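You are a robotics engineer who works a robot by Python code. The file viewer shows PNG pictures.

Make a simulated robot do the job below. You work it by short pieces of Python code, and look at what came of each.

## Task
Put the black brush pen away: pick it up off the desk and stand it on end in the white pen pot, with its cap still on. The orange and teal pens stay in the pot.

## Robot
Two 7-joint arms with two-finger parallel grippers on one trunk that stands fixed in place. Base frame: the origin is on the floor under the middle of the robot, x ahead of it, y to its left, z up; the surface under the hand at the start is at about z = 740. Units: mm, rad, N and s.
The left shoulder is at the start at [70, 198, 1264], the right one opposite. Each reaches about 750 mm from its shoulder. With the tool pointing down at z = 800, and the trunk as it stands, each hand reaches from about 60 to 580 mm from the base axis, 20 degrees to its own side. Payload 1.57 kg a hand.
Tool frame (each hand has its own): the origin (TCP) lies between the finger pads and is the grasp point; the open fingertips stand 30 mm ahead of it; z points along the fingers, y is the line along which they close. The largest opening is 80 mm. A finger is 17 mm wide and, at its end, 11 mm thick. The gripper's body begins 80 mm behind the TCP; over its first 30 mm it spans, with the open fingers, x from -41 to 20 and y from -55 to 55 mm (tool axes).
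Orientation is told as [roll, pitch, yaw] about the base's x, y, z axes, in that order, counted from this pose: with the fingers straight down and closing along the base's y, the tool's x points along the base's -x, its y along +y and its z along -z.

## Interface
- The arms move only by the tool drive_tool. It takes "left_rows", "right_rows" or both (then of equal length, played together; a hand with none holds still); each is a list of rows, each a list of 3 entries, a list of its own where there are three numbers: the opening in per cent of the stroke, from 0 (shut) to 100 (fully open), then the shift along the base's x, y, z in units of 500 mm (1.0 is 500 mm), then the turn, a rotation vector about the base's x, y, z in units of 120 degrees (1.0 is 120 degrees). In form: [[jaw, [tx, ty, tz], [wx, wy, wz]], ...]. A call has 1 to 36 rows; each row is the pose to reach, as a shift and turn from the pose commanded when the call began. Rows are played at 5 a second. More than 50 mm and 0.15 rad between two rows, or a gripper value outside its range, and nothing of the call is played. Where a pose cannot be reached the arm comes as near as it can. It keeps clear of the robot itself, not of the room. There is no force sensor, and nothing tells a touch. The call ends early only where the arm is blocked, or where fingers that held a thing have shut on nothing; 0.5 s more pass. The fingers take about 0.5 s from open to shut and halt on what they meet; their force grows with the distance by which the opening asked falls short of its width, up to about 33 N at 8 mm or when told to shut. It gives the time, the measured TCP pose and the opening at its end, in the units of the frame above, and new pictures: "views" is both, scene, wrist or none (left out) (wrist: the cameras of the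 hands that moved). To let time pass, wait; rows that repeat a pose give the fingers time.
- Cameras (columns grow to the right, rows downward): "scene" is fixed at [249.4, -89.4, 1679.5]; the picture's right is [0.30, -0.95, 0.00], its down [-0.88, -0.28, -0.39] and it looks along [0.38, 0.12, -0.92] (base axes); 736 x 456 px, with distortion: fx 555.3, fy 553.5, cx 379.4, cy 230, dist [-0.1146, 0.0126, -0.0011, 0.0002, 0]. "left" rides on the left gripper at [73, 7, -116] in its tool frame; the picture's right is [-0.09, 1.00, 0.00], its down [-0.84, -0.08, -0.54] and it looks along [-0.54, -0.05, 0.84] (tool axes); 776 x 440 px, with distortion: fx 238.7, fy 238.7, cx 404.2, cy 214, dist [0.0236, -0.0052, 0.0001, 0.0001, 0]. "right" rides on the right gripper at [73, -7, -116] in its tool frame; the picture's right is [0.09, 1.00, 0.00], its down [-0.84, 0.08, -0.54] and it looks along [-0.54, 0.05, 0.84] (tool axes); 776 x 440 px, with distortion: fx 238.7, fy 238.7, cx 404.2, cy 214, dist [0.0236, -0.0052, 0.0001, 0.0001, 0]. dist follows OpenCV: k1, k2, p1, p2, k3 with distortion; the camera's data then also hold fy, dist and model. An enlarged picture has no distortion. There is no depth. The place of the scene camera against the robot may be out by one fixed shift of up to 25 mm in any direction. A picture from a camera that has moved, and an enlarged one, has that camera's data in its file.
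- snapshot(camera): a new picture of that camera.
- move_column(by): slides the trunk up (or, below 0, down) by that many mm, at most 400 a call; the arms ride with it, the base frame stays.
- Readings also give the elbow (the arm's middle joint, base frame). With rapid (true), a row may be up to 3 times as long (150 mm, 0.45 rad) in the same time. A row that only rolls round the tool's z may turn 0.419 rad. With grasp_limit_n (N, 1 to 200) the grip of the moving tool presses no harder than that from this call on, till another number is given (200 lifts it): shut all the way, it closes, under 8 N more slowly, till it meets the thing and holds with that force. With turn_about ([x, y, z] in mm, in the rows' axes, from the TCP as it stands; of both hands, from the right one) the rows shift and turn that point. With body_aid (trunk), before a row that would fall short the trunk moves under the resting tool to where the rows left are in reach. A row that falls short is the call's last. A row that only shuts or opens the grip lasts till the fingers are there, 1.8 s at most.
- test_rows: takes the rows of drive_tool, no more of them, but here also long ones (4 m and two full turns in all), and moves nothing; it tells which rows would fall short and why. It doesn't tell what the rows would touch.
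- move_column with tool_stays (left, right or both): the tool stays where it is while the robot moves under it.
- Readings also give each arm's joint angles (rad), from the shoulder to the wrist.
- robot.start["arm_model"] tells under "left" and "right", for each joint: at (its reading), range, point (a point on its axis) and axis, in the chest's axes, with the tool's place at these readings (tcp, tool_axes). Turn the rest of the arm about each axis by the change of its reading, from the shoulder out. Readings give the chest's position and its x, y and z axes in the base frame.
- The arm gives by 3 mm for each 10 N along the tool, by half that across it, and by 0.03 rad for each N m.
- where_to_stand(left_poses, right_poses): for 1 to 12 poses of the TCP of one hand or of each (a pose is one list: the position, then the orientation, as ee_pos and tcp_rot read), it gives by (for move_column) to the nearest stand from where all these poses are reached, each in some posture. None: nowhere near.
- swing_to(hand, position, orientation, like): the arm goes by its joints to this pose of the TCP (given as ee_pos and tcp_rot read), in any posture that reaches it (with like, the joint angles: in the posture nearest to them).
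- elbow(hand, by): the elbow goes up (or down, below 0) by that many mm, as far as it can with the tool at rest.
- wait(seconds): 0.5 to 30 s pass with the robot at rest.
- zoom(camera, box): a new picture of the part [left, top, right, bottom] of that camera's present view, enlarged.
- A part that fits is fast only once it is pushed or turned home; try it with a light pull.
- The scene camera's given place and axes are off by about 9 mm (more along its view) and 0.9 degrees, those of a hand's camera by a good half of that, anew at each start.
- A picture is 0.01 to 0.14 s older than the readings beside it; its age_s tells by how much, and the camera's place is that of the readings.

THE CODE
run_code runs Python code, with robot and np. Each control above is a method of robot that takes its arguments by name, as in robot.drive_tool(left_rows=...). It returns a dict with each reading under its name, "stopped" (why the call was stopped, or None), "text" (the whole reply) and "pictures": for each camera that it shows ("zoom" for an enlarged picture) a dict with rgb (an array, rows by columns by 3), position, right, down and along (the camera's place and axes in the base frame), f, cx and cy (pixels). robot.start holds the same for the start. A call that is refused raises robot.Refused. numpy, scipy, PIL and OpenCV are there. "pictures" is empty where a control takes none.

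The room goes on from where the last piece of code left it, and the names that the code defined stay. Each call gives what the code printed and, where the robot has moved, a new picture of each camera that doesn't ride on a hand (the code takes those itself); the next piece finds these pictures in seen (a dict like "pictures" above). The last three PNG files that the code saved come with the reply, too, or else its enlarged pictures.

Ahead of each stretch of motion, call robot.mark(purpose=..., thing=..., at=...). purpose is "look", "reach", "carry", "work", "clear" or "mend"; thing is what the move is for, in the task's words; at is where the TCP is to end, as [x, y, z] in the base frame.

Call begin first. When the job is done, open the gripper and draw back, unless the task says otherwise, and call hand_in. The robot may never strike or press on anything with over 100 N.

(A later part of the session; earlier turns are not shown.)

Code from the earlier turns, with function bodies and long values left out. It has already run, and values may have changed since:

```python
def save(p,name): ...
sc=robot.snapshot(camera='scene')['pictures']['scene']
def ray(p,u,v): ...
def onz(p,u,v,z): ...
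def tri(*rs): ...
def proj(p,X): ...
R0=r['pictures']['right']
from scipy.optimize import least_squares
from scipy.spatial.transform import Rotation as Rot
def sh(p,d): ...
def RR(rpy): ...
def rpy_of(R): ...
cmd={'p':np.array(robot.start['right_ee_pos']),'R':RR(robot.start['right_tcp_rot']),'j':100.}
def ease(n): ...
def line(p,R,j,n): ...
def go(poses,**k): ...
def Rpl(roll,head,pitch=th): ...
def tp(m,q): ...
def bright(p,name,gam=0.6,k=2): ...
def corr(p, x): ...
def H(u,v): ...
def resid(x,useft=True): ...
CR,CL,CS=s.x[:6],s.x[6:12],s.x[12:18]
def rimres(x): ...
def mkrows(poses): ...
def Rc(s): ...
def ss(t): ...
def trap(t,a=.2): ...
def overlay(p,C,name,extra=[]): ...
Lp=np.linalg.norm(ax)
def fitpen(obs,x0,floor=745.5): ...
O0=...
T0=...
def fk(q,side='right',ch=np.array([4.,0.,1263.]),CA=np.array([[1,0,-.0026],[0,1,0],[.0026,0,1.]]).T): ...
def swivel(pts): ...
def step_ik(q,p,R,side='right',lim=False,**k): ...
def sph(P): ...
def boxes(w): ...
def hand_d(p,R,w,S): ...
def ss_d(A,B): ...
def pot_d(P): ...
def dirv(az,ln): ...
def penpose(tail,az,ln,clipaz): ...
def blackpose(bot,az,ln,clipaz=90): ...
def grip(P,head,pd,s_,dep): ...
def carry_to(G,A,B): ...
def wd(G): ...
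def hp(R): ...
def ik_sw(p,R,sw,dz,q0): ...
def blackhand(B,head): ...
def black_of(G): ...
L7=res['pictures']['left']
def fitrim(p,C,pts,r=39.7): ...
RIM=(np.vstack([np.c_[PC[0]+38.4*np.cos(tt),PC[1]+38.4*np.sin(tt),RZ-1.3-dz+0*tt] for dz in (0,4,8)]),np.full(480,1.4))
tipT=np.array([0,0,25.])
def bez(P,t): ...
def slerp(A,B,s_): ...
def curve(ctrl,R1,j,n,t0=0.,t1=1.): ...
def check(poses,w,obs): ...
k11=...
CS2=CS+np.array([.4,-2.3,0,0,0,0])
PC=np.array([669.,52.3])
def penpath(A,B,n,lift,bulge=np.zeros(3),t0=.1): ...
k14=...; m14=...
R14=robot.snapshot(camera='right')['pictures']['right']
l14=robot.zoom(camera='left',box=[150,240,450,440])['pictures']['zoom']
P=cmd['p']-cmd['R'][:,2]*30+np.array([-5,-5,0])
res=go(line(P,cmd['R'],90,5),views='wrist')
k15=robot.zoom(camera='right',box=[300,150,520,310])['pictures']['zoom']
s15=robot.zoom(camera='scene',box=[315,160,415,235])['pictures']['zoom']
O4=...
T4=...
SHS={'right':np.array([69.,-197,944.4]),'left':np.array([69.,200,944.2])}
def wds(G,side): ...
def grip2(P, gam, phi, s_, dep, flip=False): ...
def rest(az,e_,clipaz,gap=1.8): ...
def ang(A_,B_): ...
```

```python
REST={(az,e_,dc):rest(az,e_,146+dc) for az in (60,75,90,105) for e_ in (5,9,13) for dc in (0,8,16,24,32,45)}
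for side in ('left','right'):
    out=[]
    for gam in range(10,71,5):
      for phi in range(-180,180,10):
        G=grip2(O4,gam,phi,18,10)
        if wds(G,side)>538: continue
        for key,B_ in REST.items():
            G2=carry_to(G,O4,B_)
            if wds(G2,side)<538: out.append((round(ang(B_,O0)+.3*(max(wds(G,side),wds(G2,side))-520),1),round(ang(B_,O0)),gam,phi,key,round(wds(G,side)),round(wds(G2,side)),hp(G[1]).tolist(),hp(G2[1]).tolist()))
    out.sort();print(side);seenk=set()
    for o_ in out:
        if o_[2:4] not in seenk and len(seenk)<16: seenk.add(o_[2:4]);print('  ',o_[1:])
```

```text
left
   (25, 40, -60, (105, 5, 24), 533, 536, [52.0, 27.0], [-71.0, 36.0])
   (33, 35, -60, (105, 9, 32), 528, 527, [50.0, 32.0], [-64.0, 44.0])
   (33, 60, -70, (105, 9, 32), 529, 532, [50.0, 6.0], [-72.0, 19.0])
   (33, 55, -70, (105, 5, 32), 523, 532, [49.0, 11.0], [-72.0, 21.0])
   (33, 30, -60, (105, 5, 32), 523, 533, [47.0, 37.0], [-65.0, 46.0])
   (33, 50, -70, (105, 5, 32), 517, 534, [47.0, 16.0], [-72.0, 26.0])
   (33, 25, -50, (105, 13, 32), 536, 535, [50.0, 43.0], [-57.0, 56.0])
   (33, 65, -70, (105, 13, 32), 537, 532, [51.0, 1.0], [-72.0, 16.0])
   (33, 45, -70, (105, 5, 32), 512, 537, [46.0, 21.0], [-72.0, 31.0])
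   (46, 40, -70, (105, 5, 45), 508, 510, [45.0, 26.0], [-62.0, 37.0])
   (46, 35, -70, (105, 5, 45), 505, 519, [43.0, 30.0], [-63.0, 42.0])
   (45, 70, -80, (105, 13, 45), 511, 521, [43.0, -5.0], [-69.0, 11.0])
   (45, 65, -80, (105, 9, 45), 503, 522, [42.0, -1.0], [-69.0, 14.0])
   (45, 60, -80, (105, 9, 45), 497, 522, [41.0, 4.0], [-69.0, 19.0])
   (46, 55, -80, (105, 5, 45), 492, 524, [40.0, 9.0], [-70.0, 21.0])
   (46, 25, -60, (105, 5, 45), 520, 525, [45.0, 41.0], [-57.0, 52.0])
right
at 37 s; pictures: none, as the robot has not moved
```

```python
print('pole',onz(corr(k11,CR),*H(200,330),755),tri(ray(corr(R0,CR),607,222),ray(corr(sc,CS),217,197)),'box',tri(ray(corr(R0,CR),660,262),ray(corr(L7,CL),469,234)),tri(ray(corr(R0,CR),715,310),ray(corr(L7,CL),478,272)),tri(ray(corr(R0,CR),713,270),ray(corr(L7,CL),490,255)))
cmdR=cmd
cmdL={'p':np.array(res['left_ee_pos']),'R':RR(res['left_tcp_rot']),'j':100.}
BK=blackpose([661.5,45.6,745.5],226,13)
PC=np.array([669.3,52.])
OT=rest(55,9,148);TT=rest(128,11,205)
print('OT',ang(OT,O0),pot_d(OT),ss_d(sph(OT),sph(T4)),'TT',ang(TT,T0),pot_d(TT),ss_d(sph(TT),sph(OT)),ss_d(sph(TT),sph(BK)))
def ikL(p,R,sw,q0=(1.9,.3,-1.9,1,-1.2,.7,0.3)):
    ch=np.array([2.4,1,944.])
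    def rs(q):
        pc,Rc_,pts,_=fk(q,'left',ch=ch);return np.r_[p-pc,300*Rot.from_matrix(R@Rc_.T).as_rotvec(),.2*(swivel(pts)+sw)]
    s_=least_squares(rs,q0);pts=fk(s_.x,'left',ch=ch)[2];return s_.x.round(2),round(s_.cost,1),pts[3].round(0),pts[5].round(0)
for phi in (-90,-100,-110,-120):
  for gam in (35,45):
    G=grip2(O4,gam,phi,18,9);sg=np.sign(G[1][:,1]@O4[1][:,0]);G=(G[0]+sg*2.5*G[1][:,1],G[1])
    OM=rest(55,9,233);G2=carry_to(G,O4,OM)
    print(phi,gam,hp(G[1]),hp(G2[1]),round(wds(G,'left')),round(wds(G2,'left')),[round(hand_d(*G,23,S),1) for S in (RIM,sph(BK),sph(O4))],round(hand_d(*G2,32,RIM),1));print('    ',ikL(*G,100),ikL(*G2,100))
for gam in (55,62):
    G=grip2(OM,gam,-15,20,10);G2=carry_to(G,OM,OT)
    print('B',gam,hp(G[1]),hp(G2[1]),round(wds(G,'left')),round(wds(G2,'left')),[round(hand_d(*G,30,S),1) for S in (RIM,sph(BK),sph(T4))],round(hand_d(*G2,30,RIM),1));print('    ',ikL(*G,100),ikL(*G2,100))
for gam,phi,s_,dep in ((70,15,10,8),(70,15,8,7),(75,10,9,8),(80,10,10,8),(80,0,10,8),(70,25,8,7)):
    G=grip2(T4,gam,phi,s_,dep);G2=carry_to(G,T4,TT)
    print('T',gam,phi,s_,hp(G[1]),hp(G2[1]),round(wds(G,'left')),round(wds(G2,'left')),[round(hand_d(*G,20,S),1) for S in (RIM,sph(BK),sph(OT))],[round(hand_d(*G2,24,S),1) for S in (RIM,sph(BK),sph(OT))]);print('    ',ikL(*G,100),ikL(*G2,100))
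```

```text
pole [630.391 336.292 755.   ] (array([626.5, 330.1, 749.3]), [1.2, 1.2]) box (array([601.6, 302.6, 907.3]), [7.4, 7.4]) (array([ 609.3,  296.5, 1013.2]), [1.3, 1.3]) (array([586.4, 328.9, 968.9]), [13.5, 13.5])
OT 5.897484350604644 2.2266464516047226 1.5631196557424838 TT 2.884276545656095 2.176952694224025 3.1307503420024414 3.440956617689773
-90 35 [30. 28.] [-53.  53.] 463 544 [np.float64(0.7), np.float64(-1.3), np.float64(1.7)] 10.5
     (array([ 1.69,  0.13, -1.51,  1.18, -2.57,  1.64,  1.57]), np.float64(0.0), array([318., 205., 977.]), array([461., -46., 962.])) (array([ 1.89,  0.08, -3.06,  0.34,  0.46,  1.21, -0.75]), np.float64(0.0), array([314., 219., 996.]), array([ 603.,  188., 1049.]))
-90 45 [31. 18.] [-48.  43.] 460 512 [np.float64(1.4), np.float64(-0.4), np.float64(1.7)] 10.4
     (array([ 1.63,  0.11, -7.81,  1.25,  3.5 ,  1.7 ,  1.64]), np.float64(0.0), array([320., 200., 961.]), array([450., -57., 925.])) (array([ 1.85,  0.45, -2.06,  0.74, -0.56,  0.9 , -0.57]), np.float64(0.0), array([300., 286., 995.]), array([ 575.,  202., 1023.]))
-100 35 [24. 28.] [-62.  51.] 443 557 [np.float64(1.5), np.float64(1.0), np.float64(1.9)] 10.5
     (array([ 1.7 ,  0.23, -1.53,  1.31, -2.55,  1.56,  1.46]), np.float64(0.0), array([316., 230., 978.]), array([450., -26., 961.])) (array([ 1.82, -0.08, -4.06,  0.4 ,  1.57,  1.4 , -1.05]), np.float64(23.9), array([316., 202., 989.]), array([ 609.,  204., 1042.]))
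-100 45 [24. 18.] [-57.  42.] 435 530 [np.float64(2.3), np.float64(1.0), np.float64(1.9)] 10.4
     (array([ 1.64,  0.23, -1.55,  1.41, -2.77,  1.61,  1.54]), np.float64(0.0), array([318., 230., 963.]), array([436., -32., 924.])) (array([ 1.83,  0.36, -2.26,  0.57, -0.18,  1.03, -0.91]), np.float64(0.0), array([307., 268., 988.]), array([ 593.,  223., 1017.]))
-110 35 [17. 28.] [-70.  49.] 426 574 [np.float64(2.4), np.float64(1.4), np.float64(2.0)] 10.5
     (array([ 1.72,  0.33, -1.54,  1.42, -2.51,  1.47,  1.33]), np.float64(0.0), array([312., 253., 981.]), array([442.,  -4., 961.])) (array([ 1.81, -0.05, -4.01,  0.4 ,  1.57,  1.45, -1.23]), np.float64(216.2), array([317., 208., 986.]), array([ 610.,  218., 1035.]))
-110 45 [16. 18.] [-66.  40.] 413 552 [np.float64(3.3), np.float64(1.6), np.float64(2.0)] 10.3
     (array([ 1.66,  0.34, -1.57,  1.54, -2.74,  1.5 ,  1.44]), np.float64(0.0), array([313., 258., 966.]), array([426.,  -6., 925.])) (array([ 1.78,  0.  , -3.84,  0.4 ,  1.57,  1.38, -1.31]), np.float64(2.7), array([318., 218., 975.]), array([ 612.,  240., 1012.]))
-120 35 [11. 29.] [-78.  48.] 411 594 [np.float64(1.5), np.float64(1.5), np.float64(2.0)] 10.4
     (array([ 1.73,  0.41, -1.56,  1.5 , -2.46,  1.36,  1.18]), np.float64(0.0), array([306., 275., 983.]), array([437.,  19., 964.])) (array([ 1.8 , -0.03, -3.98,  0.4 ,  1.57,  1.51, -1.39]), np.float64(674.2), array([317., 212., 983.]), array([ 611.,  227., 1028.]))
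-120 45 [ 9. 19.] [-75.  38.] 394 577 [np.float64(1.7), np.float64(1.5), np.float64(2.0)] 10.2
     (array([ 1.68,  0.45, -1.58,  1.64, -2.7 ,  1.37,  1.31]), np.float64(0.0), array([305., 285., 969.]), array([420.,  22., 927.])) (array([ 1.77,  0.02, -3.8 ,  0.4 ,  1.57,  1.46, -1.46]), np.float64(259.1), array([318., 223., 971.]), array([ 613.,  251., 1004.]))
B 55 [35. 46.] [-54.  32.] 538 508 [np.float64(8.2), np.float64(25.9), np.float64(28.0)] 8.6
     (array([ 1.67, -0.19, -0.8 ,  0.32, -2.92,  1.46,  1.06]), np.float64(0.0), array([307., 132., 988.]), array([ 557.,  -13., 1027.])) (array([ 1.79,  0.55, -2.1 ,  0.86, -0.21,  0.76, -1.  ]), np.float64(0.0), array([292., 310., 978.]), array([574., 237., 983.]))
B 62 [36. 39.] [-53.  25.] 528 495 [np.float64(8.6), np.float64(18.1), np.float64(24.6)] 9.0
     (array([ 1.7 , -0.1 , -1.28,  0.51, -2.58,  1.47,  1.24]), np.float64(0.0), array([312., 148., 983.]), array([ 542.,  -25., 1006.])) (array([ 1.76,  0.64, -2.08,  1.03, -0.07,  0.6 , -1.16]), np.float64(0.0), array([283., 330., 970.]), array([561., 244., 959.]))
T 70 15 10 [-39.  50.] [36. 20.] 508 476 [np.float64(0.3), np.float64(-10.7), np.float64(27.4)] [np.float64(20.4), np.float64(6.5), np.float64(18.3)]
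     (array([ 1.83,  0.28, -1.9 ,  0.71, -0.99,  0.93, -0.74]), np.float64(0.0), array([310., 245., 999.]), array([ 562.,  109., 1029.])) (array([ 1.67,  0.09, -7.77,  1.12,  3.53,  1.71,  1.68]), np.float64(0.0), array([319., 195., 970.]), array([473., -51., 952.]))
T 70 15 8 [-39.  50.] [36. 20.] 509 475 [np.float64(2.2), np.float64(-8.9), np.float64(29.0)] [np.float64(22.7), np.float64(7.6), np.float64(20.0)]
     (array([ 1.83,  0.28, -1.9 ,  0.71, -0.98,  0.93, -0.74]), np.float64(0.0), array([ 310.,  244., 1000.]), array([ 562.,  108., 1031.])) (array([ 1.67,  0.09, -7.77,  1.13,  3.53,  1.72,  1.68]), np.float64(0.0), array([319., 195., 971.]), array([472., -51., 954.]))
T 75 10 9 [-48.  47.] [33. 14.] 513 459 [np.float64(1.7), np.float64(-8.1), np.float64(21.6)] [np.float64(21.8), np.float64(8.5), np.float64(20.5)]
     (array([ 1.82,  0.3 , -2.  ,  0.69, -0.71,  0.9 , -0.95]), np.float64(0.0), array([310., 251., 994.]), array([ 572.,  133., 1021.])) (array([ 1.64,  0.16, -1.52,  1.27, -2.85,  1.7 ,  1.71]), np.float64(0.0), array([320., 211., 963.]), array([459., -42., 930.]))
T 80 10 10 [-50.  42.] [33.  9.] 505 462 [np.float64(1.2), np.float64(-8.3), np.float64(18.1)] [np.float64(21.4), np.float64(7.5), np.float64(19.5)]
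     (array([ 1.81,  0.38, -1.99,  0.81, -0.64,  0.79, -1.02]), np.float64(0.0), array([306., 270., 989.]), array([ 567.,  147., 1006.])) (array([ 1.6 ,  0.13, -1.54,  1.27, -2.96,  1.73,  1.73]), np.float64(0.0), array([320., 206., 953.]), array([457., -47., 910.]))
T 80 0 10 [-63.  44.] [24.  8.] 539 428 [np.float64(1.1), np.float64(-3.5), np.float64(11.4)] [np.float64(21.4), np.float64(12.8), np.float64(22.0)]
     (array([ 1.81,  0.15, -2.53,  0.43,  0.13,  1.08, -1.36]), np.float64(0.0), array([317., 220., 982.]), array([ 603.,  164., 1012.])) (array([ 1.61,  0.3 , -1.57,  1.5 , -2.97,  1.62,  1.74]), np.float64(0.0), array([316., 246., 955.]), array([438., -13., 903.]))
T 70 25 8 [-26.  46.] [46. 22.] 484 512 [np.float64(2.4), np.float64(-6.3), np.float64(31.3)] [np.float64(22.7), np.float64(5.3), np.float64(16.6)]
     (array([ 1.82,  0.35, -1.75,  0.91, -1.41,  0.87, -0.36]), np.float64(0.0), array([307., 260., 999.]), array([ 533.,   85., 1021.])) (array([ 1.65, -0.1 , -7.68,  0.8 ,  3.44,  1.77,  1.65]), np.float64(0.0), array([314., 147., 967.]), array([499., -77., 961.]))
at 37 s; pictures: none, as the robot has not moved
```

```python
def axial(P,s_):
    z=-P[1][:,2];x=P[1][:,0];R=np.stack([x,np.cross(z,x),z],1)
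    return P[0]-s_*P[1][:,2]-30*z,R
G1=axial(O4,22);print(hp(G1[1]),wds(G1,'right'),[round(hand_d(*G1,22,S),1) for S in (RIM,sph(BK),sph(T4),sph(O4))])
Gp=axial(O4,-6);end=tp(Gp,tipT)
poses=curve([end-30*Gp[1][:,2]+[12,4,0],end],Gp[1],29,17,t1=.95)
poses=[(p,R,29+(90-29)*(1-float(ss((k+1)/7)))) for k,(p,R,_) in enumerate(poses)]
print([round(min(hand_d(p,R,j*.8+8,S) for S in (sph(BK),sph(O4))),1) for p,R,j in poses])
if check(poses,23,(RIM,sph(BK),sph(T4),sph(O4)))>4:
    robot.mark(purpose='mend',thing='orange pen',at=G1[0].round(0).tolist())
    res=go(poses,views='wrist')
    m16=(np.array(res['right_ee_pos']),RR(res['right_tcp_rot']))
    k16=robot.zoom(camera='right',box=[250,130,490,290])['pictures']['zoom'];overlay(k16,CR,'k16.png',[O4[0],T4[0]])
```

```text
[23. 63.] 527.8672933447779 [np.float64(3.3), np.float64(15.9), np.float64(34.0), np.float64(4.3)]
[np.float64(36.8), np.float64(32.3), np.float64(26.1), np.float64(19.4), np.float64(11.2), np.float64(6.5), np.float64(7.2), np.float64(7.3), np.float64(6.4), np.float64(8.6), np.float64(12.8), np.float64(14.3), np.float64(13.8), np.float64(13.4), np.float64(13.2), np.float64(13.2), np.float64(13.2)]
[666.  58. 905.] [55.9 32.3 39.9 37.7] 1 0.013
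[664.  57. 905.] [56.1 29.9 39.7 36.6] 2 0.04
[660.  57. 905.] [56.6 25.9 39.7 34.7] 4 0.066
[655.  56. 904.] [55.8 20.5 40.2 32.4] 5 0.093
[649.  56. 904.] [52.5 14.6 41.8 28.9] 5 0.119
[644.  55. 903.] [49.3 10.8 44.7 24.3] 5 0.128
[640.  55. 901.] [46.6 10.3 46.6 20.5] 4 0.128
[636.  54. 900.] [44.5 10.4 47.6 17.6] 4 0.128
[633.  54. 898.] [42.9  8.9 49.2 15.6] 3 0.128
[630.  54. 895.] [41.7  8.8 51.3 14.3] 3 0.128
[628.  54. 892.] [40.7 10.9 53.7 13.5] 3 0.128
[626.  54. 889.] [39.3 14.5 55.4 12.6] 3 0.122
[625.  54. 886.] [37.  17.4 55.9 11.4] 3 0.097
[624.  54. 883.] [34.7 19.1 54.2 10.5] 3 0.07
[624.  54. 881.] [32.8 20.2 52.5  9.9] 2 0.044
[624.  54. 879.] [31.6 20.7 51.5  9.7] 1 0.017
[624.  54. 879.] [31.2 20.9 51.2  9.6] 0 0.0
every row is in reach
time: 40.7
left_ee_pos: [305.5, 171.6, 919.9]
left_tcp_rot: [0.002, 0.003, -0.001]
left_width: 80.1
left_joint angles: [2.114, 1.098, -1.522, 2.0, -1.103, 1.936, -2.145]
left_elbow: [184.3, 404.8, 1017.4]
right_ee_pos: [613.5, 51.1, 902.1]
right_tcp_rot: [-0.462, 0.093, 2.146]
right_width: 24.3
right_joint angles: [1.979, -0.045, -1.936, 0.536, -1.117, 1.271, 1.529]
right_elbow: [298.9, -161.2, 1032.2]
right joints allow a turn about the tool's z of: [1.396, -4.538]
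trunk travel left (down, up): [-518.0, 422.0]
chest position: [2.2, 1.2, 943.9]
chest axes: [[1.0, 0.0, -0.0027], [0.0, 1.0, -0.0009], [0.0027, 0.0009, 1.0]]
stopped None cmd [613.281  49.331 900.995] [-0.466  0.089  2.147]
at 41 s; pictures: scene, k16.png
```

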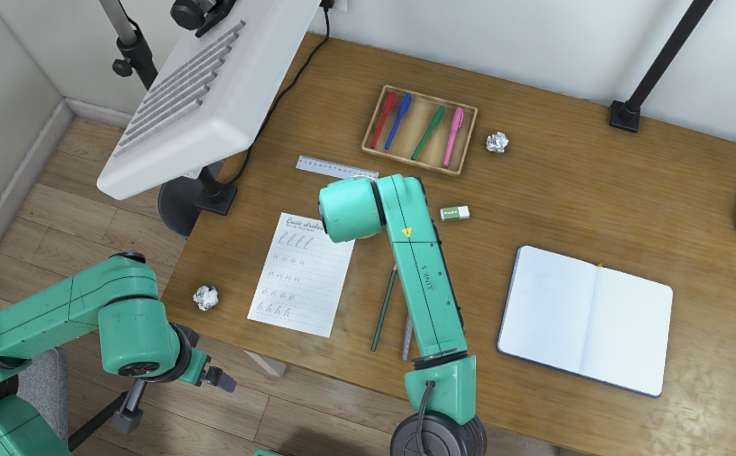

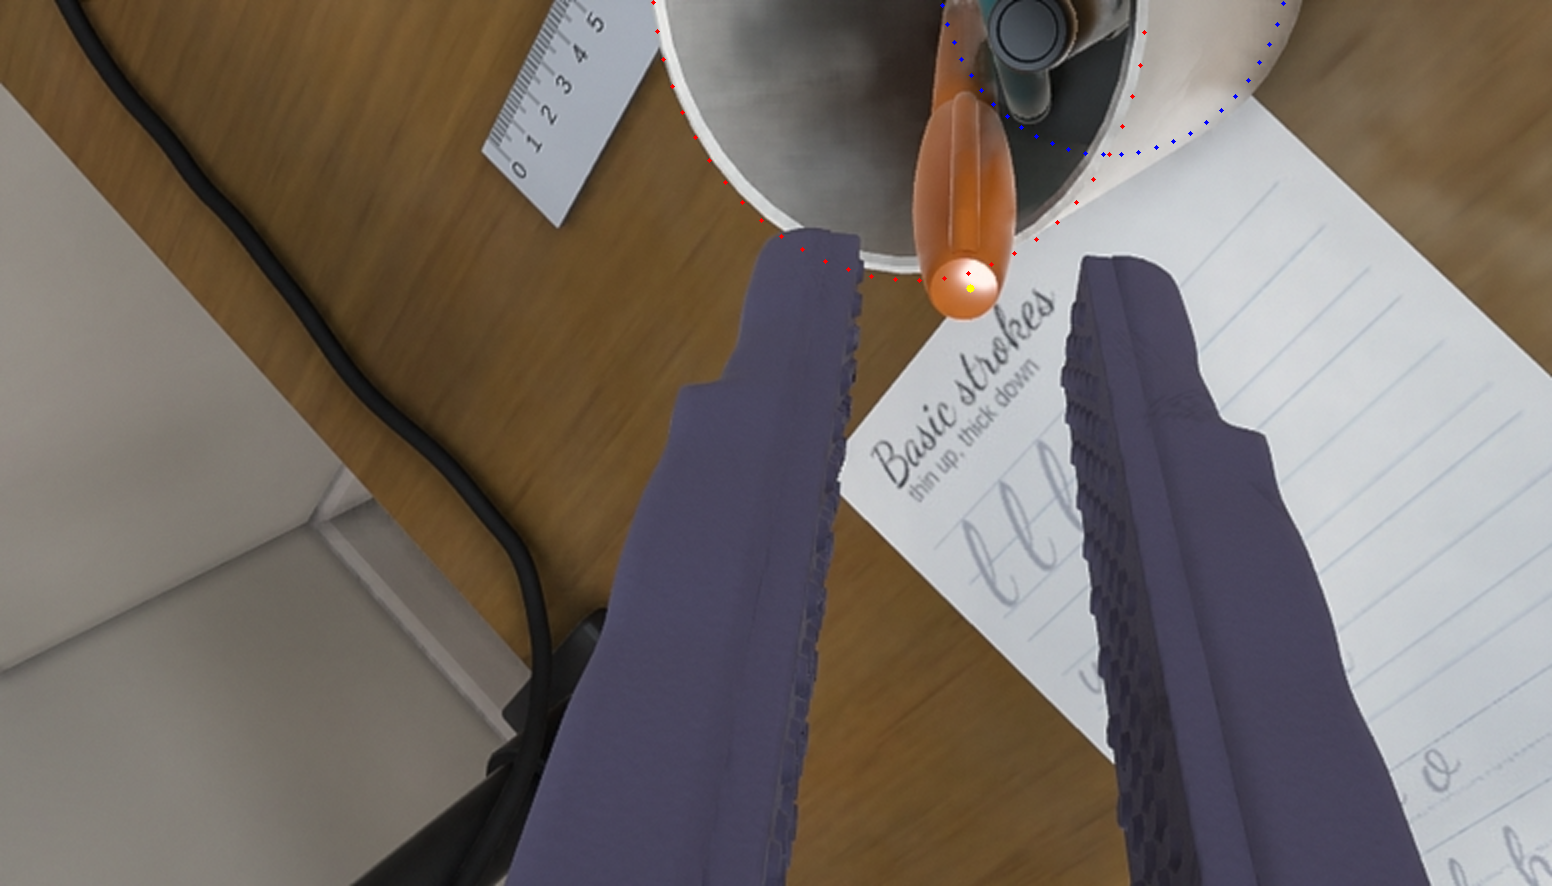

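```python
print(tri(ray(corr(k16,CR),*H(964,288)),ray(corr(k15,CR),*H(586,536))))
P=G1[0]-0.5*(m16[0]-cmd['p'])-0.9*G1[1][:,1]
res=go(line(P,G1[1],29,5)+[(P,G1[1],0)],views='wrist',grasp_limit_n=10)
m17=(np.array(res['right_ee_pos']),RR(res['right_tcp_rot']))
k17=robot.zoom(camera='right',box=[270,70,510,240])['pictures']['zoom'];overlay(k17,CR,'k17.png',[O4[0],T4[0]])
```

```text
(array([628.5,  55.6, 870.3]), [0.2, 0.2])
time: 43.6
left_ee_pos: [305.3, 171.3, 918.9]
left_tcp_rot: [0.002, 0.003, -0.001]
left_width: 80.1
left_joint angles: [2.114, 1.098, -1.522, 2.0, -1.103, 1.936, -2.145]
left_elbow: [184.3, 404.8, 1017.4]
right_ee_pos: [625.7, 55.8, 877.3]
right_tcp_rot: [-0.46, 0.093, 2.143]
right_width: 12.8
right_joint angles: [1.908, -0.101, -1.948, 0.435, -1.117, 1.241, 1.487]
right_elbow: [306.5, -147.3, 1015.3]
right joints allow a turn about the tool's z of: [1.396, -4.363]
trunk travel left (down, up): [-518.0, 422.0]
chest position: [1.3, 1.4, 943.8]
chest axes: [[1.0, 0.0, -0.0028], [0.0, 1.0, -0.0011], [0.0028, 0.0011, 1.0]]
stopped None cmd [625.591  53.904 875.932] [-0.466  0.089  2.147]
at 44 s; pictures: scene, k17.png
```

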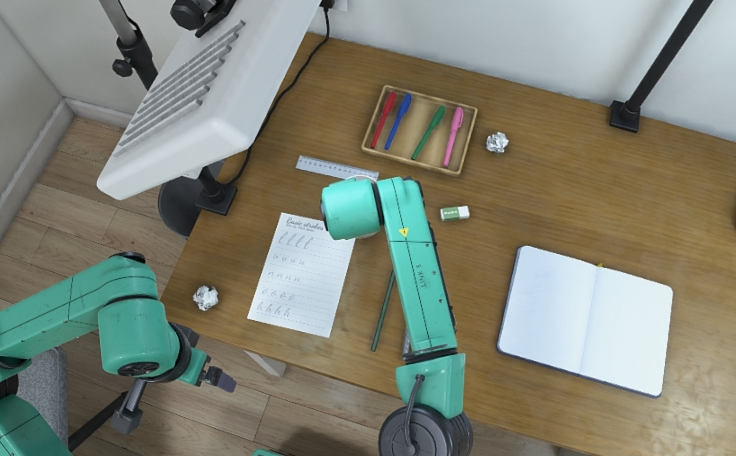

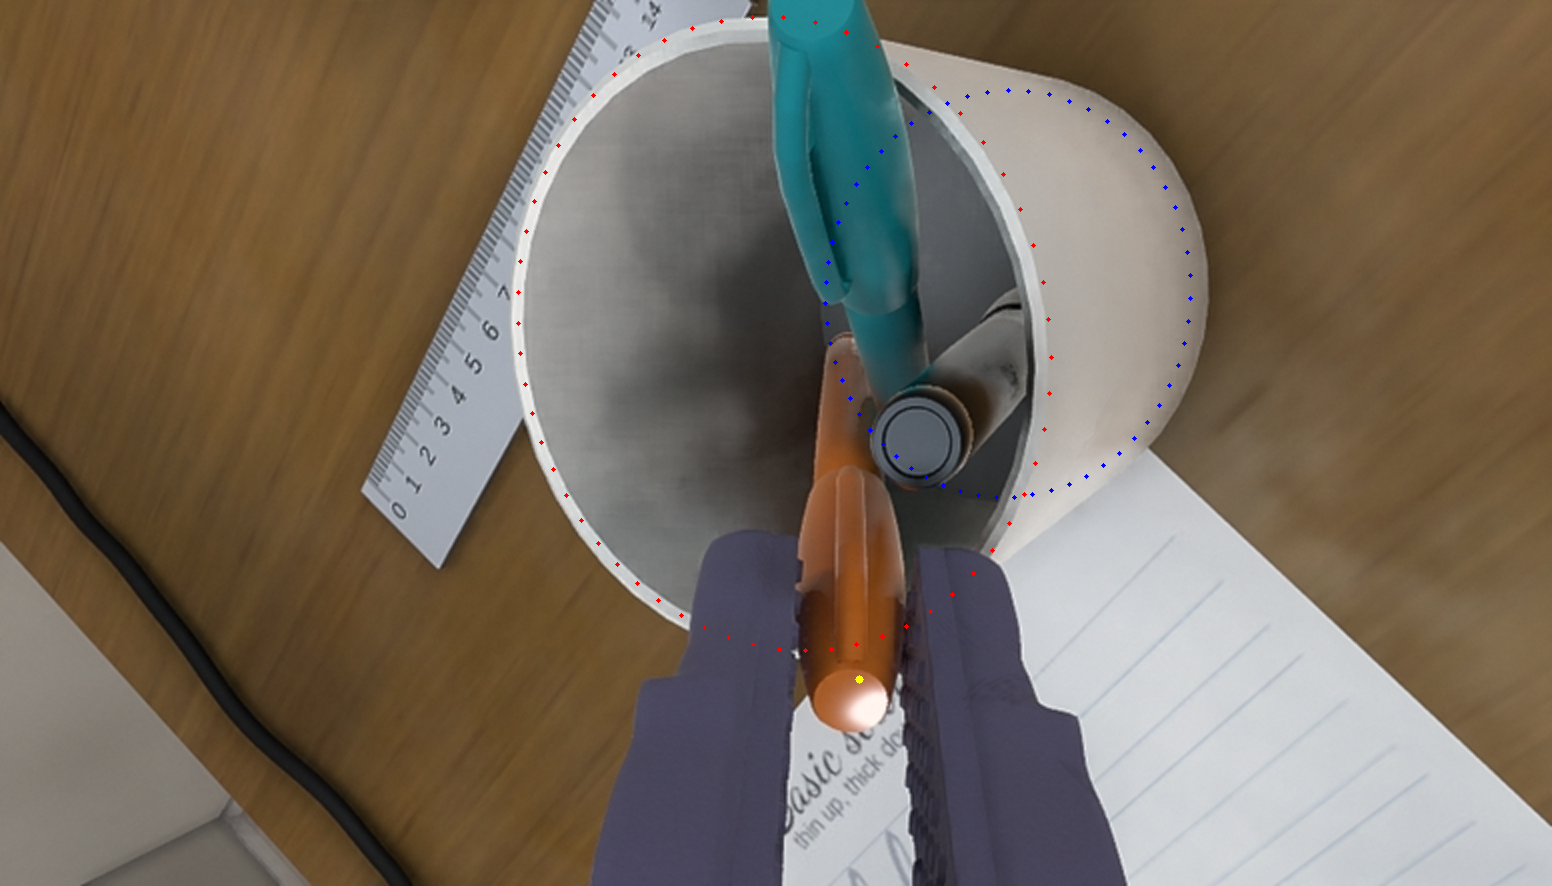

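```python
O5=fitpen([('top',k17,CR,H(850,700),.5),('tail',k17,CR,H(846,347),1),('clip',k17,CR,H(850,478),1)],[629,56,870],floor=746)
print('in tool',(O5[0]-m17[0])@m17[1],O5[1][:,2]@m17[1],O5[1][:,0]@m17[1])
for sp_ in (140,150,160,170):
    Q=(O4[0],O4[1]@Rot.from_euler('z',sp_,degrees=True).as_matrix());G=grip2(Q,45,90,18,9);sg=np.sign(G[1][:,1]@Q[1][:,0]);G=(G[0]+sg*2.5*G[1][:,1],G[1])
    G2=carry_to(G,Q,OT)
    print(sp_,round(pot_d(Q),1),hp(G[1]),hp(G2[1]),round(wds(G,'right')),round(wds(G2,'right')),[round(hand_d(*G,27,S),1) for S in (RIM,sph(BK),sph(Q))])
spin=np.radians(155);P0=cmd['p'].copy();R0_=cmd['R'].copy();up=np.array([1.,-1.5,5.5])
poses=[(P0+.5*up,R0_,0),(P0+up,R0_,0)]
for k in range(1,11): poses.append((P0+up,R0_@Rot.from_euler('z',-spin*float(trap(k/10,.25))).as_matrix(),0))
Re=poses[-1][1]
poses+=[(P0+.55*up,Re,0),(P0+np.array([.5,0,.6]),Re,0)]
if check(poses,12.8,(RIM,sph(BK),sph(T4)))>2:
    robot.mark(purpose='mend',thing='orange pen',at=P0.round(0).tolist())
    res=go(poses,views='wrist')
    m18=(np.array(res['right_ee_pos']),RR(res['right_tcp_rot']))
    k18=robot.zoom(camera='right',box=[300,95,540,265])['pictures']['zoom'];overlay(k18,CR,'k18.png',[O4[0],T4[0],O4[0]-Lp*O4[1][:,2]])
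```

```text
cost 0.0 top [627.4  58.7 868.6] tail [687.4  80.6 746.1] axis [-0.434 -0.158  0.887] clip [ 0.58  -0.803  0.14 ] lean 27.5
in tool [-2.297  1.055  8.985] [-0.019  0.007 -1.   ] [ 0.997 -0.069 -0.019]
140 -0.2 [ 2. 20.] [59. 56.] 432 587 [np.float64(0.1), np.float64(3.0), np.float64(3.7)]
150 -0.2 [ 9. 19.] [59. 56.] 417 587 [np.float64(2.4), np.float64(4.5), np.float64(3.7)]
160 -0.2 [16. 18.] [59. 56.] 407 587 [np.float64(3.9), np.float64(4.5), np.float64(3.7)]
170 -1.1 [24. 18.] [59. 56.] 403 587 [np.float64(3.5), np.float64(4.0), np.float64(3.7)]
[637.  58. 856.] [ 4.1 14.5 33.3] 3 0.0
[637.  57. 859.] [ 6.7 13.7 33.9] 3 0.0
[637.  57. 859.] [ 8.  12.7 34.3] 0 0.072
[637.  57. 859.] [ 8.1  9.2 33.9] 0 0.216
[637.  57. 859.] [ 7.9  6.1 30.5] 0 0.343
[637.  57. 859.] [ 7.8  3.8 26.7] 0 0.361
[637.  57. 859.] [ 9.9  4.8 25.9] 0 0.361
[637.  57. 859.] [10.5  3.8 26.8] 0 0.361
[637.  57. 859.] [ 9.6  4.7 25.9] 0 0.361
[637.  57. 859.] [ 8.8 11.3 25.9] 0 0.343
[637.  57. 859.] [ 8.3 15.9 27.6] 0 0.216
[637.  57. 859.] [ 8.2 17.3 29.1] 0 0.072
[637.  58. 857.] [ 6.2 17.7 29. ] 3 0.0
[637.  58. 854.] [ 4.  18.1 28.3] 3 0.0
every row is in reach
time: 46.9
left_ee_pos: [305.4, 171.1, 918.9]
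left_tcp_rot: [0.002, 0.003, -0.001]
left_width: 80.1
left_joint angles: [2.114, 1.098, -1.522, 2.0, -1.103, 1.936, -2.145]
left_elbow: [184.3, 404.8, 1017.4]
right_ee_pos: [628.1, 55.5, 878.0]
right_tcp_rot: [0.46, 0.114, -1.386]
right_width: 12.8
right_joint angles: [1.883, -0.096, -1.854, 0.421, -1.208, 1.257, -1.218]
right_elbow: [307.3, -147.6, 1010.4]
right joints allow a turn about the tool's z of: [4.189, -1.745]
trunk travel left (down, up): [-518.0, 422.0]
chest position: [1.4, 1.3, 943.8]
chest axes: [[1.0, 0.0, -0.0028], [0.0, 1.0, -0.0009], [0.0028, 0.0009, 1.0]]
stopped None cmd [626.091  53.904 876.532] [ 0.462  0.109 -1.384]
at 47 s; pictures: scene, k18.png
```

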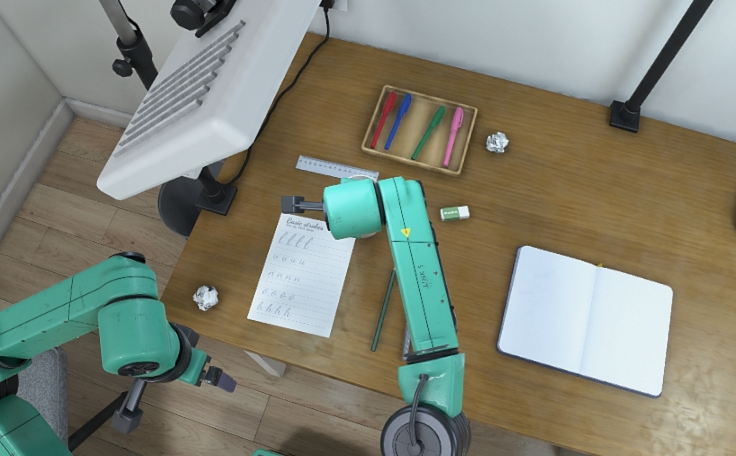

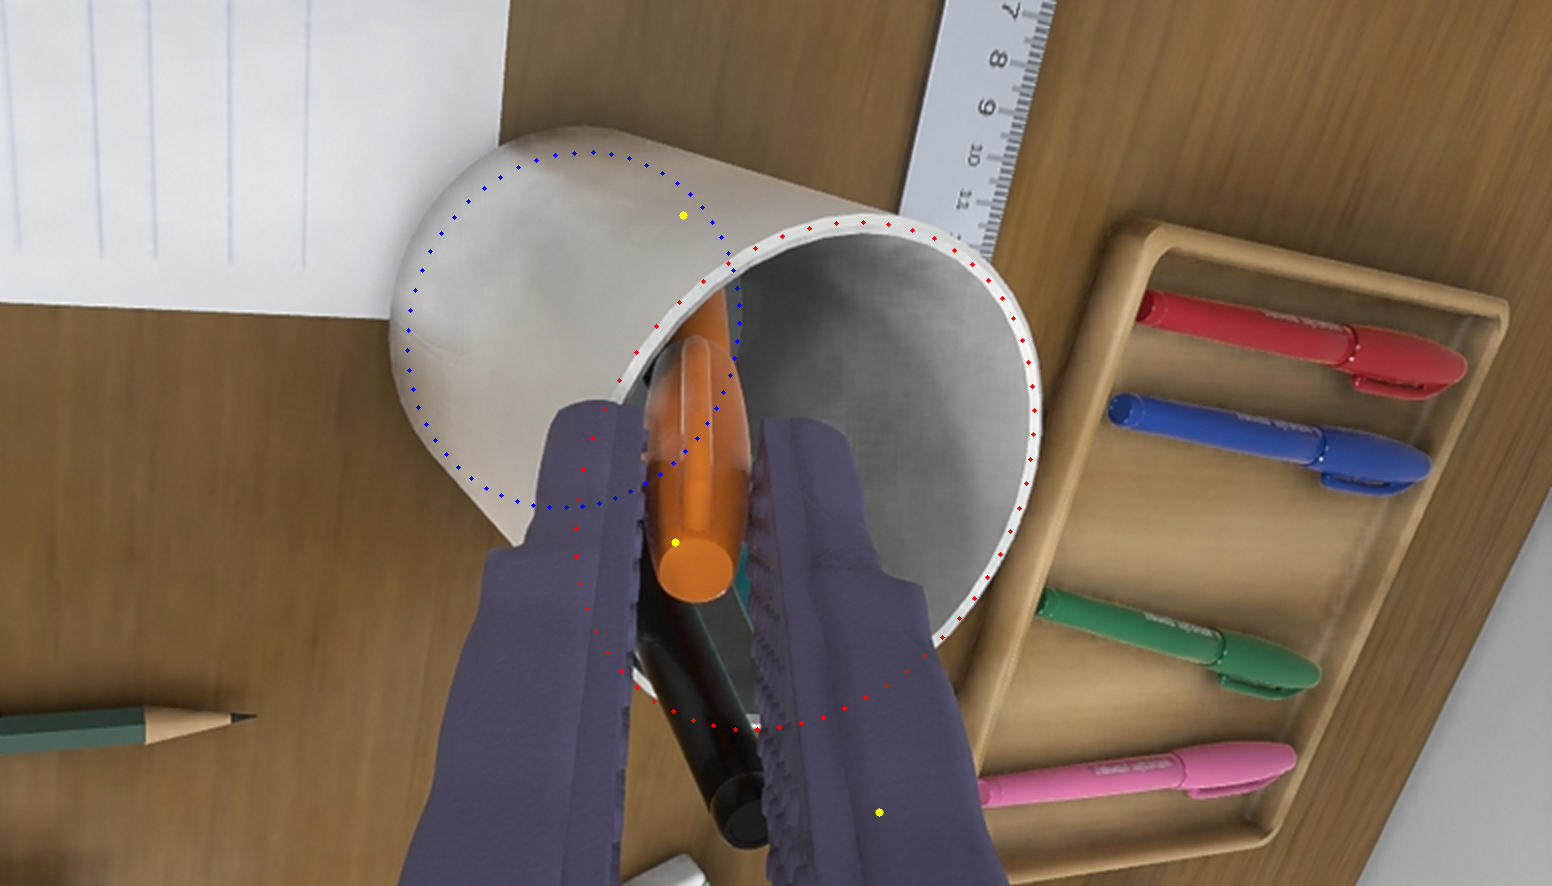

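```python
res=go([(cmd['p'],cmd['R'],28)],views='wrist')
m19=(np.array(res['right_ee_pos']),RR(res['right_tcp_rot']))
k19=robot.zoom(camera='right',box=[300,95,540,265])['pictures']['zoom'];overlay(k19,CR,'k19.png',[O4[0],T4[0]])
Q=(O4[0],O4[1]@Rot.from_euler('z',157,degrees=True).as_matrix())
for gam in (48,53,58):
  for caz in (128,136):
    OT=rest(60,14,caz)
    G=grip2(Q,gam,90,18,9);sg=np.sign(G[1][:,1]@Q[1][:,0]);G=(G[0]+sg*2.5*G[1][:,1],G[1]);G2=carry_to(G,Q,OT)
    print(gam,caz,round(ang(OT,O0)),round(ss_d(sph(OT),sph(T4)),1),hp(G[1]),hp(G2[1]),round(wds(G2,'right')),[round(hand_d(*G,27,S),1) for S in (RIM,sph(BK),sph(Q))],[ik_sw(*G,sw,-319,[2,.3,-1.9,1.5,-2.4,1,1.7])[0][4].round(2) for sw in (90,110,125)])
for q in ([2.002,0.278,-1.944,1.571,-2.482,0.99,1.773],[1.883,-0.096,-1.854,0.421,-1.208,1.257,-1.218],[1.6,0.412,-1.587,0.867,-0.981,0.651,-0.209]):print(swivel(fk(q)[2]))
```

```text
time: 47.5
left_ee_pos: [305.4, 171.2, 918.9]
left_tcp_rot: [0.002, 0.003, -0.001]
left_width: 80.1
left_joint angles: [2.114, 1.098, -1.522, 2.0, -1.103, 1.936, -2.145]
left_elbow: [184.3, 404.8, 1017.4]
right_ee_pos: [628.1, 55.0, 878.3]
right_tcp_rot: [0.458, 0.114, -1.387]
right_width: 23.0
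right_joint angles: [1.883, -0.098, -1.854, 0.419, -1.208, 1.258, -1.22]
right_elbow: [307.3, -147.6, 1010.4]
right joints allow a turn about the tool's z of: [4.189, -1.745]
trunk travel left (down, up): [-518.0, 422.0]
chest position: [1.3, 1.3, 943.8]
chest axes: [[1.0, 0.0, -0.0028], [0.0, 1.0, -0.001], [0.0028, 0.001, 1.0]]
stopped None cmd [626.091  53.904 876.532] [ 0.462  0.109 -1.384]
48 128 17 2.6 [14. 15.] [35. 50.] 538 [np.float64(4.0), np.float64(4.5), np.float64(3.7)] [np.float64(-2.81), np.float64(-2.68), np.float64(-2.59)]
48 136 10 2.6 [14. 15.] [44. 50.] 546 [np.float64(4.0), np.float64(4.5), np.float64(3.7)] [np.float64(-2.81), np.float64(-2.68), np.float64(-2.59)]
53 128 17 2.6 [13. 10.] [35. 45.] 522 [np.float64(3.7), np.float64(4.6), np.float64(3.7)] [np.float64(-2.96), np.float64(-2.84), np.float64(-2.75)]
53 136 10 2.6 [13. 10.] [44. 45.] 531 [np.float64(3.7), np.float64(4.6), np.float64(3.7)] [np.float64(-2.96), np.float64(-2.84), np.float64(-2.75)]
58 128 17 2.6 [13.  5.] [36. 40.] 507 [np.float64(3.3), np.float64(4.6), np.float64(3.7)] [np.float64(-3.12), np.float64(-3.0), np.float64(-2.9)]
58 136 10 2.6 [13.  5.] [45. 40.] 517 [np.float64(3.3), np.float64(4.6), np.float64(3.7)] [np.float64(-3.12), np.float64(-3.0), np.float64(-2.9)]
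123.38411180899352
102.605651734961
83.20923962386456
at 48 s; pictures: scene, k19.png
```

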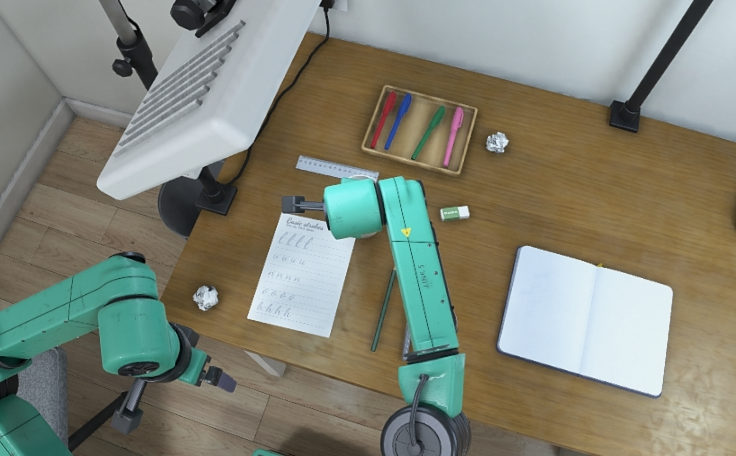

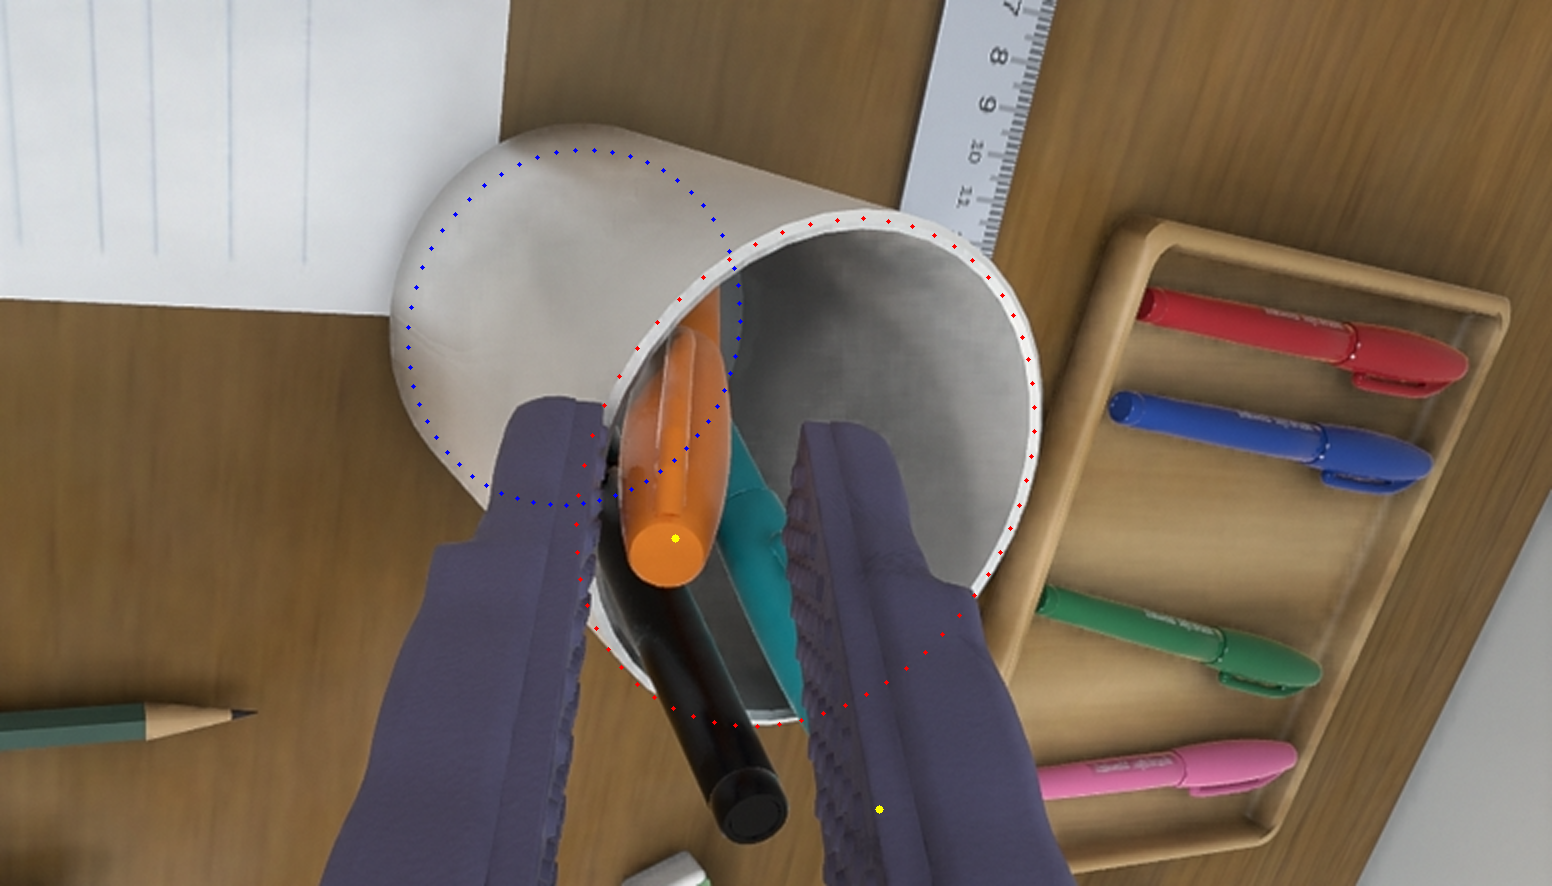

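```python
X=onz(corr(k19,CR),*H(664,554),869.5);print(X)
ta=np.array([686.5,80.4,746]);a_=(X-ta)/np.linalg.norm(X-ta);c_=m19[1][:,0]-a_*(m19[1][:,0]@a_);c_/=np.linalg.norm(c_)
Q=(ta+Lp*a_,np.stack([c_,np.cross(a_,c_),a_],1));print(Q)
BKt=onz(corr(k19,CR),*H(753,816),880);print('black',BKt)
OT=rest(65,14,136)
G2g=grip2(Q,47,82,18,9);sg=np.sign(G2g[1][:,1]@Q[1][:,0]);G2g=(G2g[0]+sg*2.5*G2g[1][:,1],G2g[1]);Ge=carry_to(G2g,Q,OT)
print(round(ang(OT,O0)),round(ss_d(sph(OT),sph(T4)),1),hp(G2g[1]),hp(Ge[1]),round(wds(Ge,'right')),[round(hand_d(*G2g,27,S),1) for S in (RIM,sph(BK),sph(Q))])
c0=cmd['p']+cmd['R']@tipT;end=tp(G2g,tipT)-18*G2g[1][:,2]+[0,0,8]
poses=curve([c0+a_*55,end+a_*40+[-8,0,0],end],G2g[1],34,20,t0=.12,t1=.92)
if check(poses,27,(RIM,sph(BK),sph(Q)))>2.5:
    robot.mark(purpose='mend',thing='orange pen',at=G2g[0].round(0).tolist())
    res=go(poses,views='wrist')
    m20=(np.array(res['right_ee_pos']),RR(res['right_tcp_rot']))
    s20=robot.zoom(camera='scene',box=[315,160,415,235])['pictures']['zoom'];overlay(s20,CS2,'s20.png',[Q[0],T4[0],*tp(m20,[[8.5,14.7,30],[8.5,-14.7,30]])])
    k20=robot.zoom(camera='right',box=[310,95,530,245])['pictures']['zoom'];overlay(k20,CR,'k20.png',[Q[0],T4[0]])
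```

```text
[627.179  53.968 869.5  ]
(array([627.766,  54.229, 868.28 ]), array([[-0.185, -0.886, -0.425],
       [ 0.975, -0.112, -0.189],
       [ 0.12 , -0.45 ,  0.885]]))
black [640.985  24.352 880.   ]
10 1.4 [ 7. 17.] [34. 50.] 538 [np.float64(0.7), np.float64(2.8), np.float64(3.8)]
[636.  58. 855.] [ 4.5 18.7  4.9] 1 0.0
[635.  58. 858.] [ 6.6 18.8  5.1] 3 0.0
[632.  57. 862.] [10.7 19.   5.5] 5 0.006
[629.  55. 868.] [16.3 18.4  6.4] 7 0.038
[626.  54. 874.] [22.9 17.7  7.8] 8 0.073
[622.  53. 880.] [29.6 16.7 10. ] 7 0.107
[618.  52. 885.] [35.4 15.5 13.7] 6 0.142
[615.  52. 888.] [39.8 14.7 17.3] 5 0.165
[613.  52. 890.] [43.1 14.5 20.1] 4 0.166
[611.  52. 891.] [45.2 14.6 22.1] 3 0.166
[610.  52. 891.] [46.3 15.  22.5] 3 0.166
[609.  52. 890.] [46.  15.4 21.2] 3 0.166
[610.  53. 887.] [43.1 16.  19. ] 4 0.166
[611.  54. 884.] [38.7 15.9 15.9] 5 0.163
[613.  55. 880.] [33.1 14.2 12.5] 6 0.135
[615.  56. 875.] [26.8 12.2  9.2] 6 0.1
[618.  57. 871.] [21.3 11.3  6.9] 5 0.066
[620.  58. 868.] [17.1 10.4  5.8] 4 0.031
[621.  58. 866.] [14.5  9.5  5.3] 3 0.003
[622.  59. 865.] [13.7  9.2  5.2] 1 0.0
every row is in reach
Traceback (most recent call last):
  File "code45", line 13, in <module>
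    res=go(poses,views='wrist')
  File "code6", line 14, in go
    res=robot.drive_tool(right_rows=mkrows(poses),**k)
Refused: row 8 steps farther than a row can; nothing moved
at 48 s; pictures: scene
```

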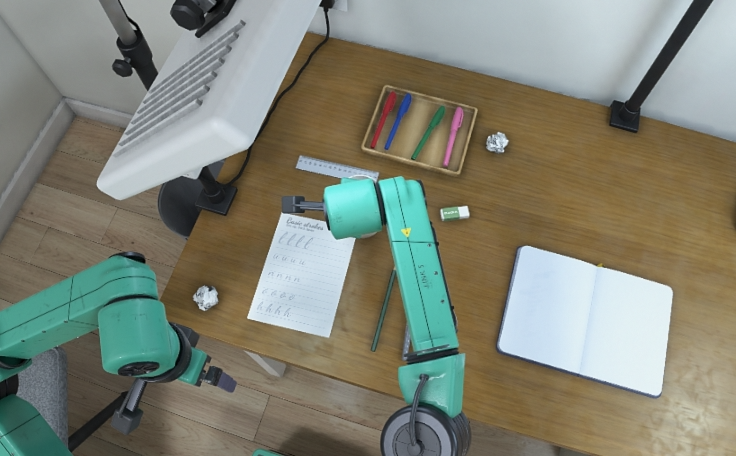

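```python
BK=(np.array([661.5,45.6,745.5]),blackpose([0,0,0],226,12.4)[1])
G2g=grip2(Q,48,86,17,9);sg=np.sign(G2g[1][:,1]@Q[1][:,0]);G2g=(G2g[0]+sg*2.5*G2g[1][:,1],G2g[1]);Ge=carry_to(G2g,Q,OT)
print(hp(G2g[1]),hp(Ge[1]),round(wds(Ge,'right')),[round(hand_d(*G2g,27,S),1) for S in (RIM,sph(BK),sph(Q))])
end=tp(G2g,tipT)-18*G2g[1][:,2]+[0,0,8]
poses=curve([c0+a_*55,end+a_*40+[-8,0,0],end],G2g[1],34,23,t0=.12,t1=.95)
if check(poses,27,(RIM,sph(BK),sph(Q)))>2.5:
    robot.mark(purpose='mend',thing='orange pen',at=G2g[0].round(0).tolist())
    res=go(poses,views='wrist')
    m20=(np.array(res['right_ee_pos']),RR(res['right_tcp_rot']))
    s20=robot.zoom(camera='scene',box=[315,160,415,235])['pictures']['zoom'];overlay(s20,CS2,'s20.png',[Q[0],T4[0],*tp(m20,[[8.5,14.7,30],[8.5,-14.7,30]])])
    k20=robot.zoom(camera='right',box=[310,95,530,245])['pictures']['zoom'];overlay(k20,CR,'k20.png',[Q[0],T4[0]])
```

```text
[10. 15.] [39. 50.] 538 [np.float64(2.3), np.float64(2.6), np.float64(3.7)]
[636.  58. 855.] [ 4.4 17.8  4.9] 1 0.0
[635.  58. 857.] [ 6.  17.8  5. ] 2 0.0
[633.  57. 861.] [ 9.1 18.1  5.4] 4 0.001
[631.  56. 865.] [13.6 17.9  5.9] 5 0.017
[628.  55. 870.] [19.  17.3  6.9] 6 0.041
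[625.  54. 876.] [25.  16.7  8.3] 7 0.065
[621.  53. 881.] [30.8 15.9 10.6] 6 0.088
[618.  52. 885.] [35.7 15.2 14. ] 5 0.112
[616.  52. 888.] [39.7 14.7 17.3] 4 0.132
[613.  51. 890.] [42.7 14.6 20. ] 4 0.135
[612.  51. 891.] [44.9 14.9 21.9] 3 0.135
[610.  51. 891.] [46.3 15.2 22.8] 3 0.135
[609.  52. 891.] [46.8 15.5 22.7] 3 0.135
[609.  52. 890.] [46.1 15.6 21.5] 3 0.135
[609.  53. 888.] [43.9 15.7 19.5] 4 0.135
[610.  53. 885.] [40.1 15.6 16.8] 4 0.135
[612.  54. 881.] [35.4 14.5 13.8] 5 0.126
[614.  55. 877.] [30.  12.4 10.7] 6 0.103
[616.  56. 873.] [24.8 11.1  8.2] 5 0.079
[618.  57. 870.] [20.4 10.2  6.6] 4 0.055
[620.  57. 867.] [17.   9.5  5.9] 3 0.032
[621.  58. 866.] [15.   8.8  5.7] 2 0.009
[621.  58. 865.] [14.4  8.6  5.5] 1 0.0
every row is in reach
time: 52.4
left_ee_pos: [305.3, 171.1, 919.0]
left_tcp_rot: [0.002, 0.003, -0.001]
left_width: 80.1
left_joint angles: [2.114, 1.098, -1.522, 2.0, -1.103, 1.936, -2.145]
left_elbow: [184.3, 404.8, 1017.4]
right_ee_pos: [598.8, 54.0, 873.5]
right_tcp_rot: [-0.52, 1.259, 2.763]
right_width: 26.9
right_joint angles: [2.082, 0.176, -2.002, 1.6, -2.491, 1.021, 1.929]
right_elbow: [293.9, -216.3, 1058.6]
right joints allow a turn about the tool's z of: [1.571, -2.094]
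trunk travel left (down, up): [-518.0, 422.0]
chest position: [1.0, 1.3, 943.6]
chest axes: [[1.0, 0.0, -0.0025], [0.0, 1.0, -0.0009], [0.0025, 0.0009, 1.0]]
stopped None cmd [597.6    53.682 871.95 ] [-0.518  1.261  2.768]
at 52 s; pictures: scene, s20.png, k20.png
```

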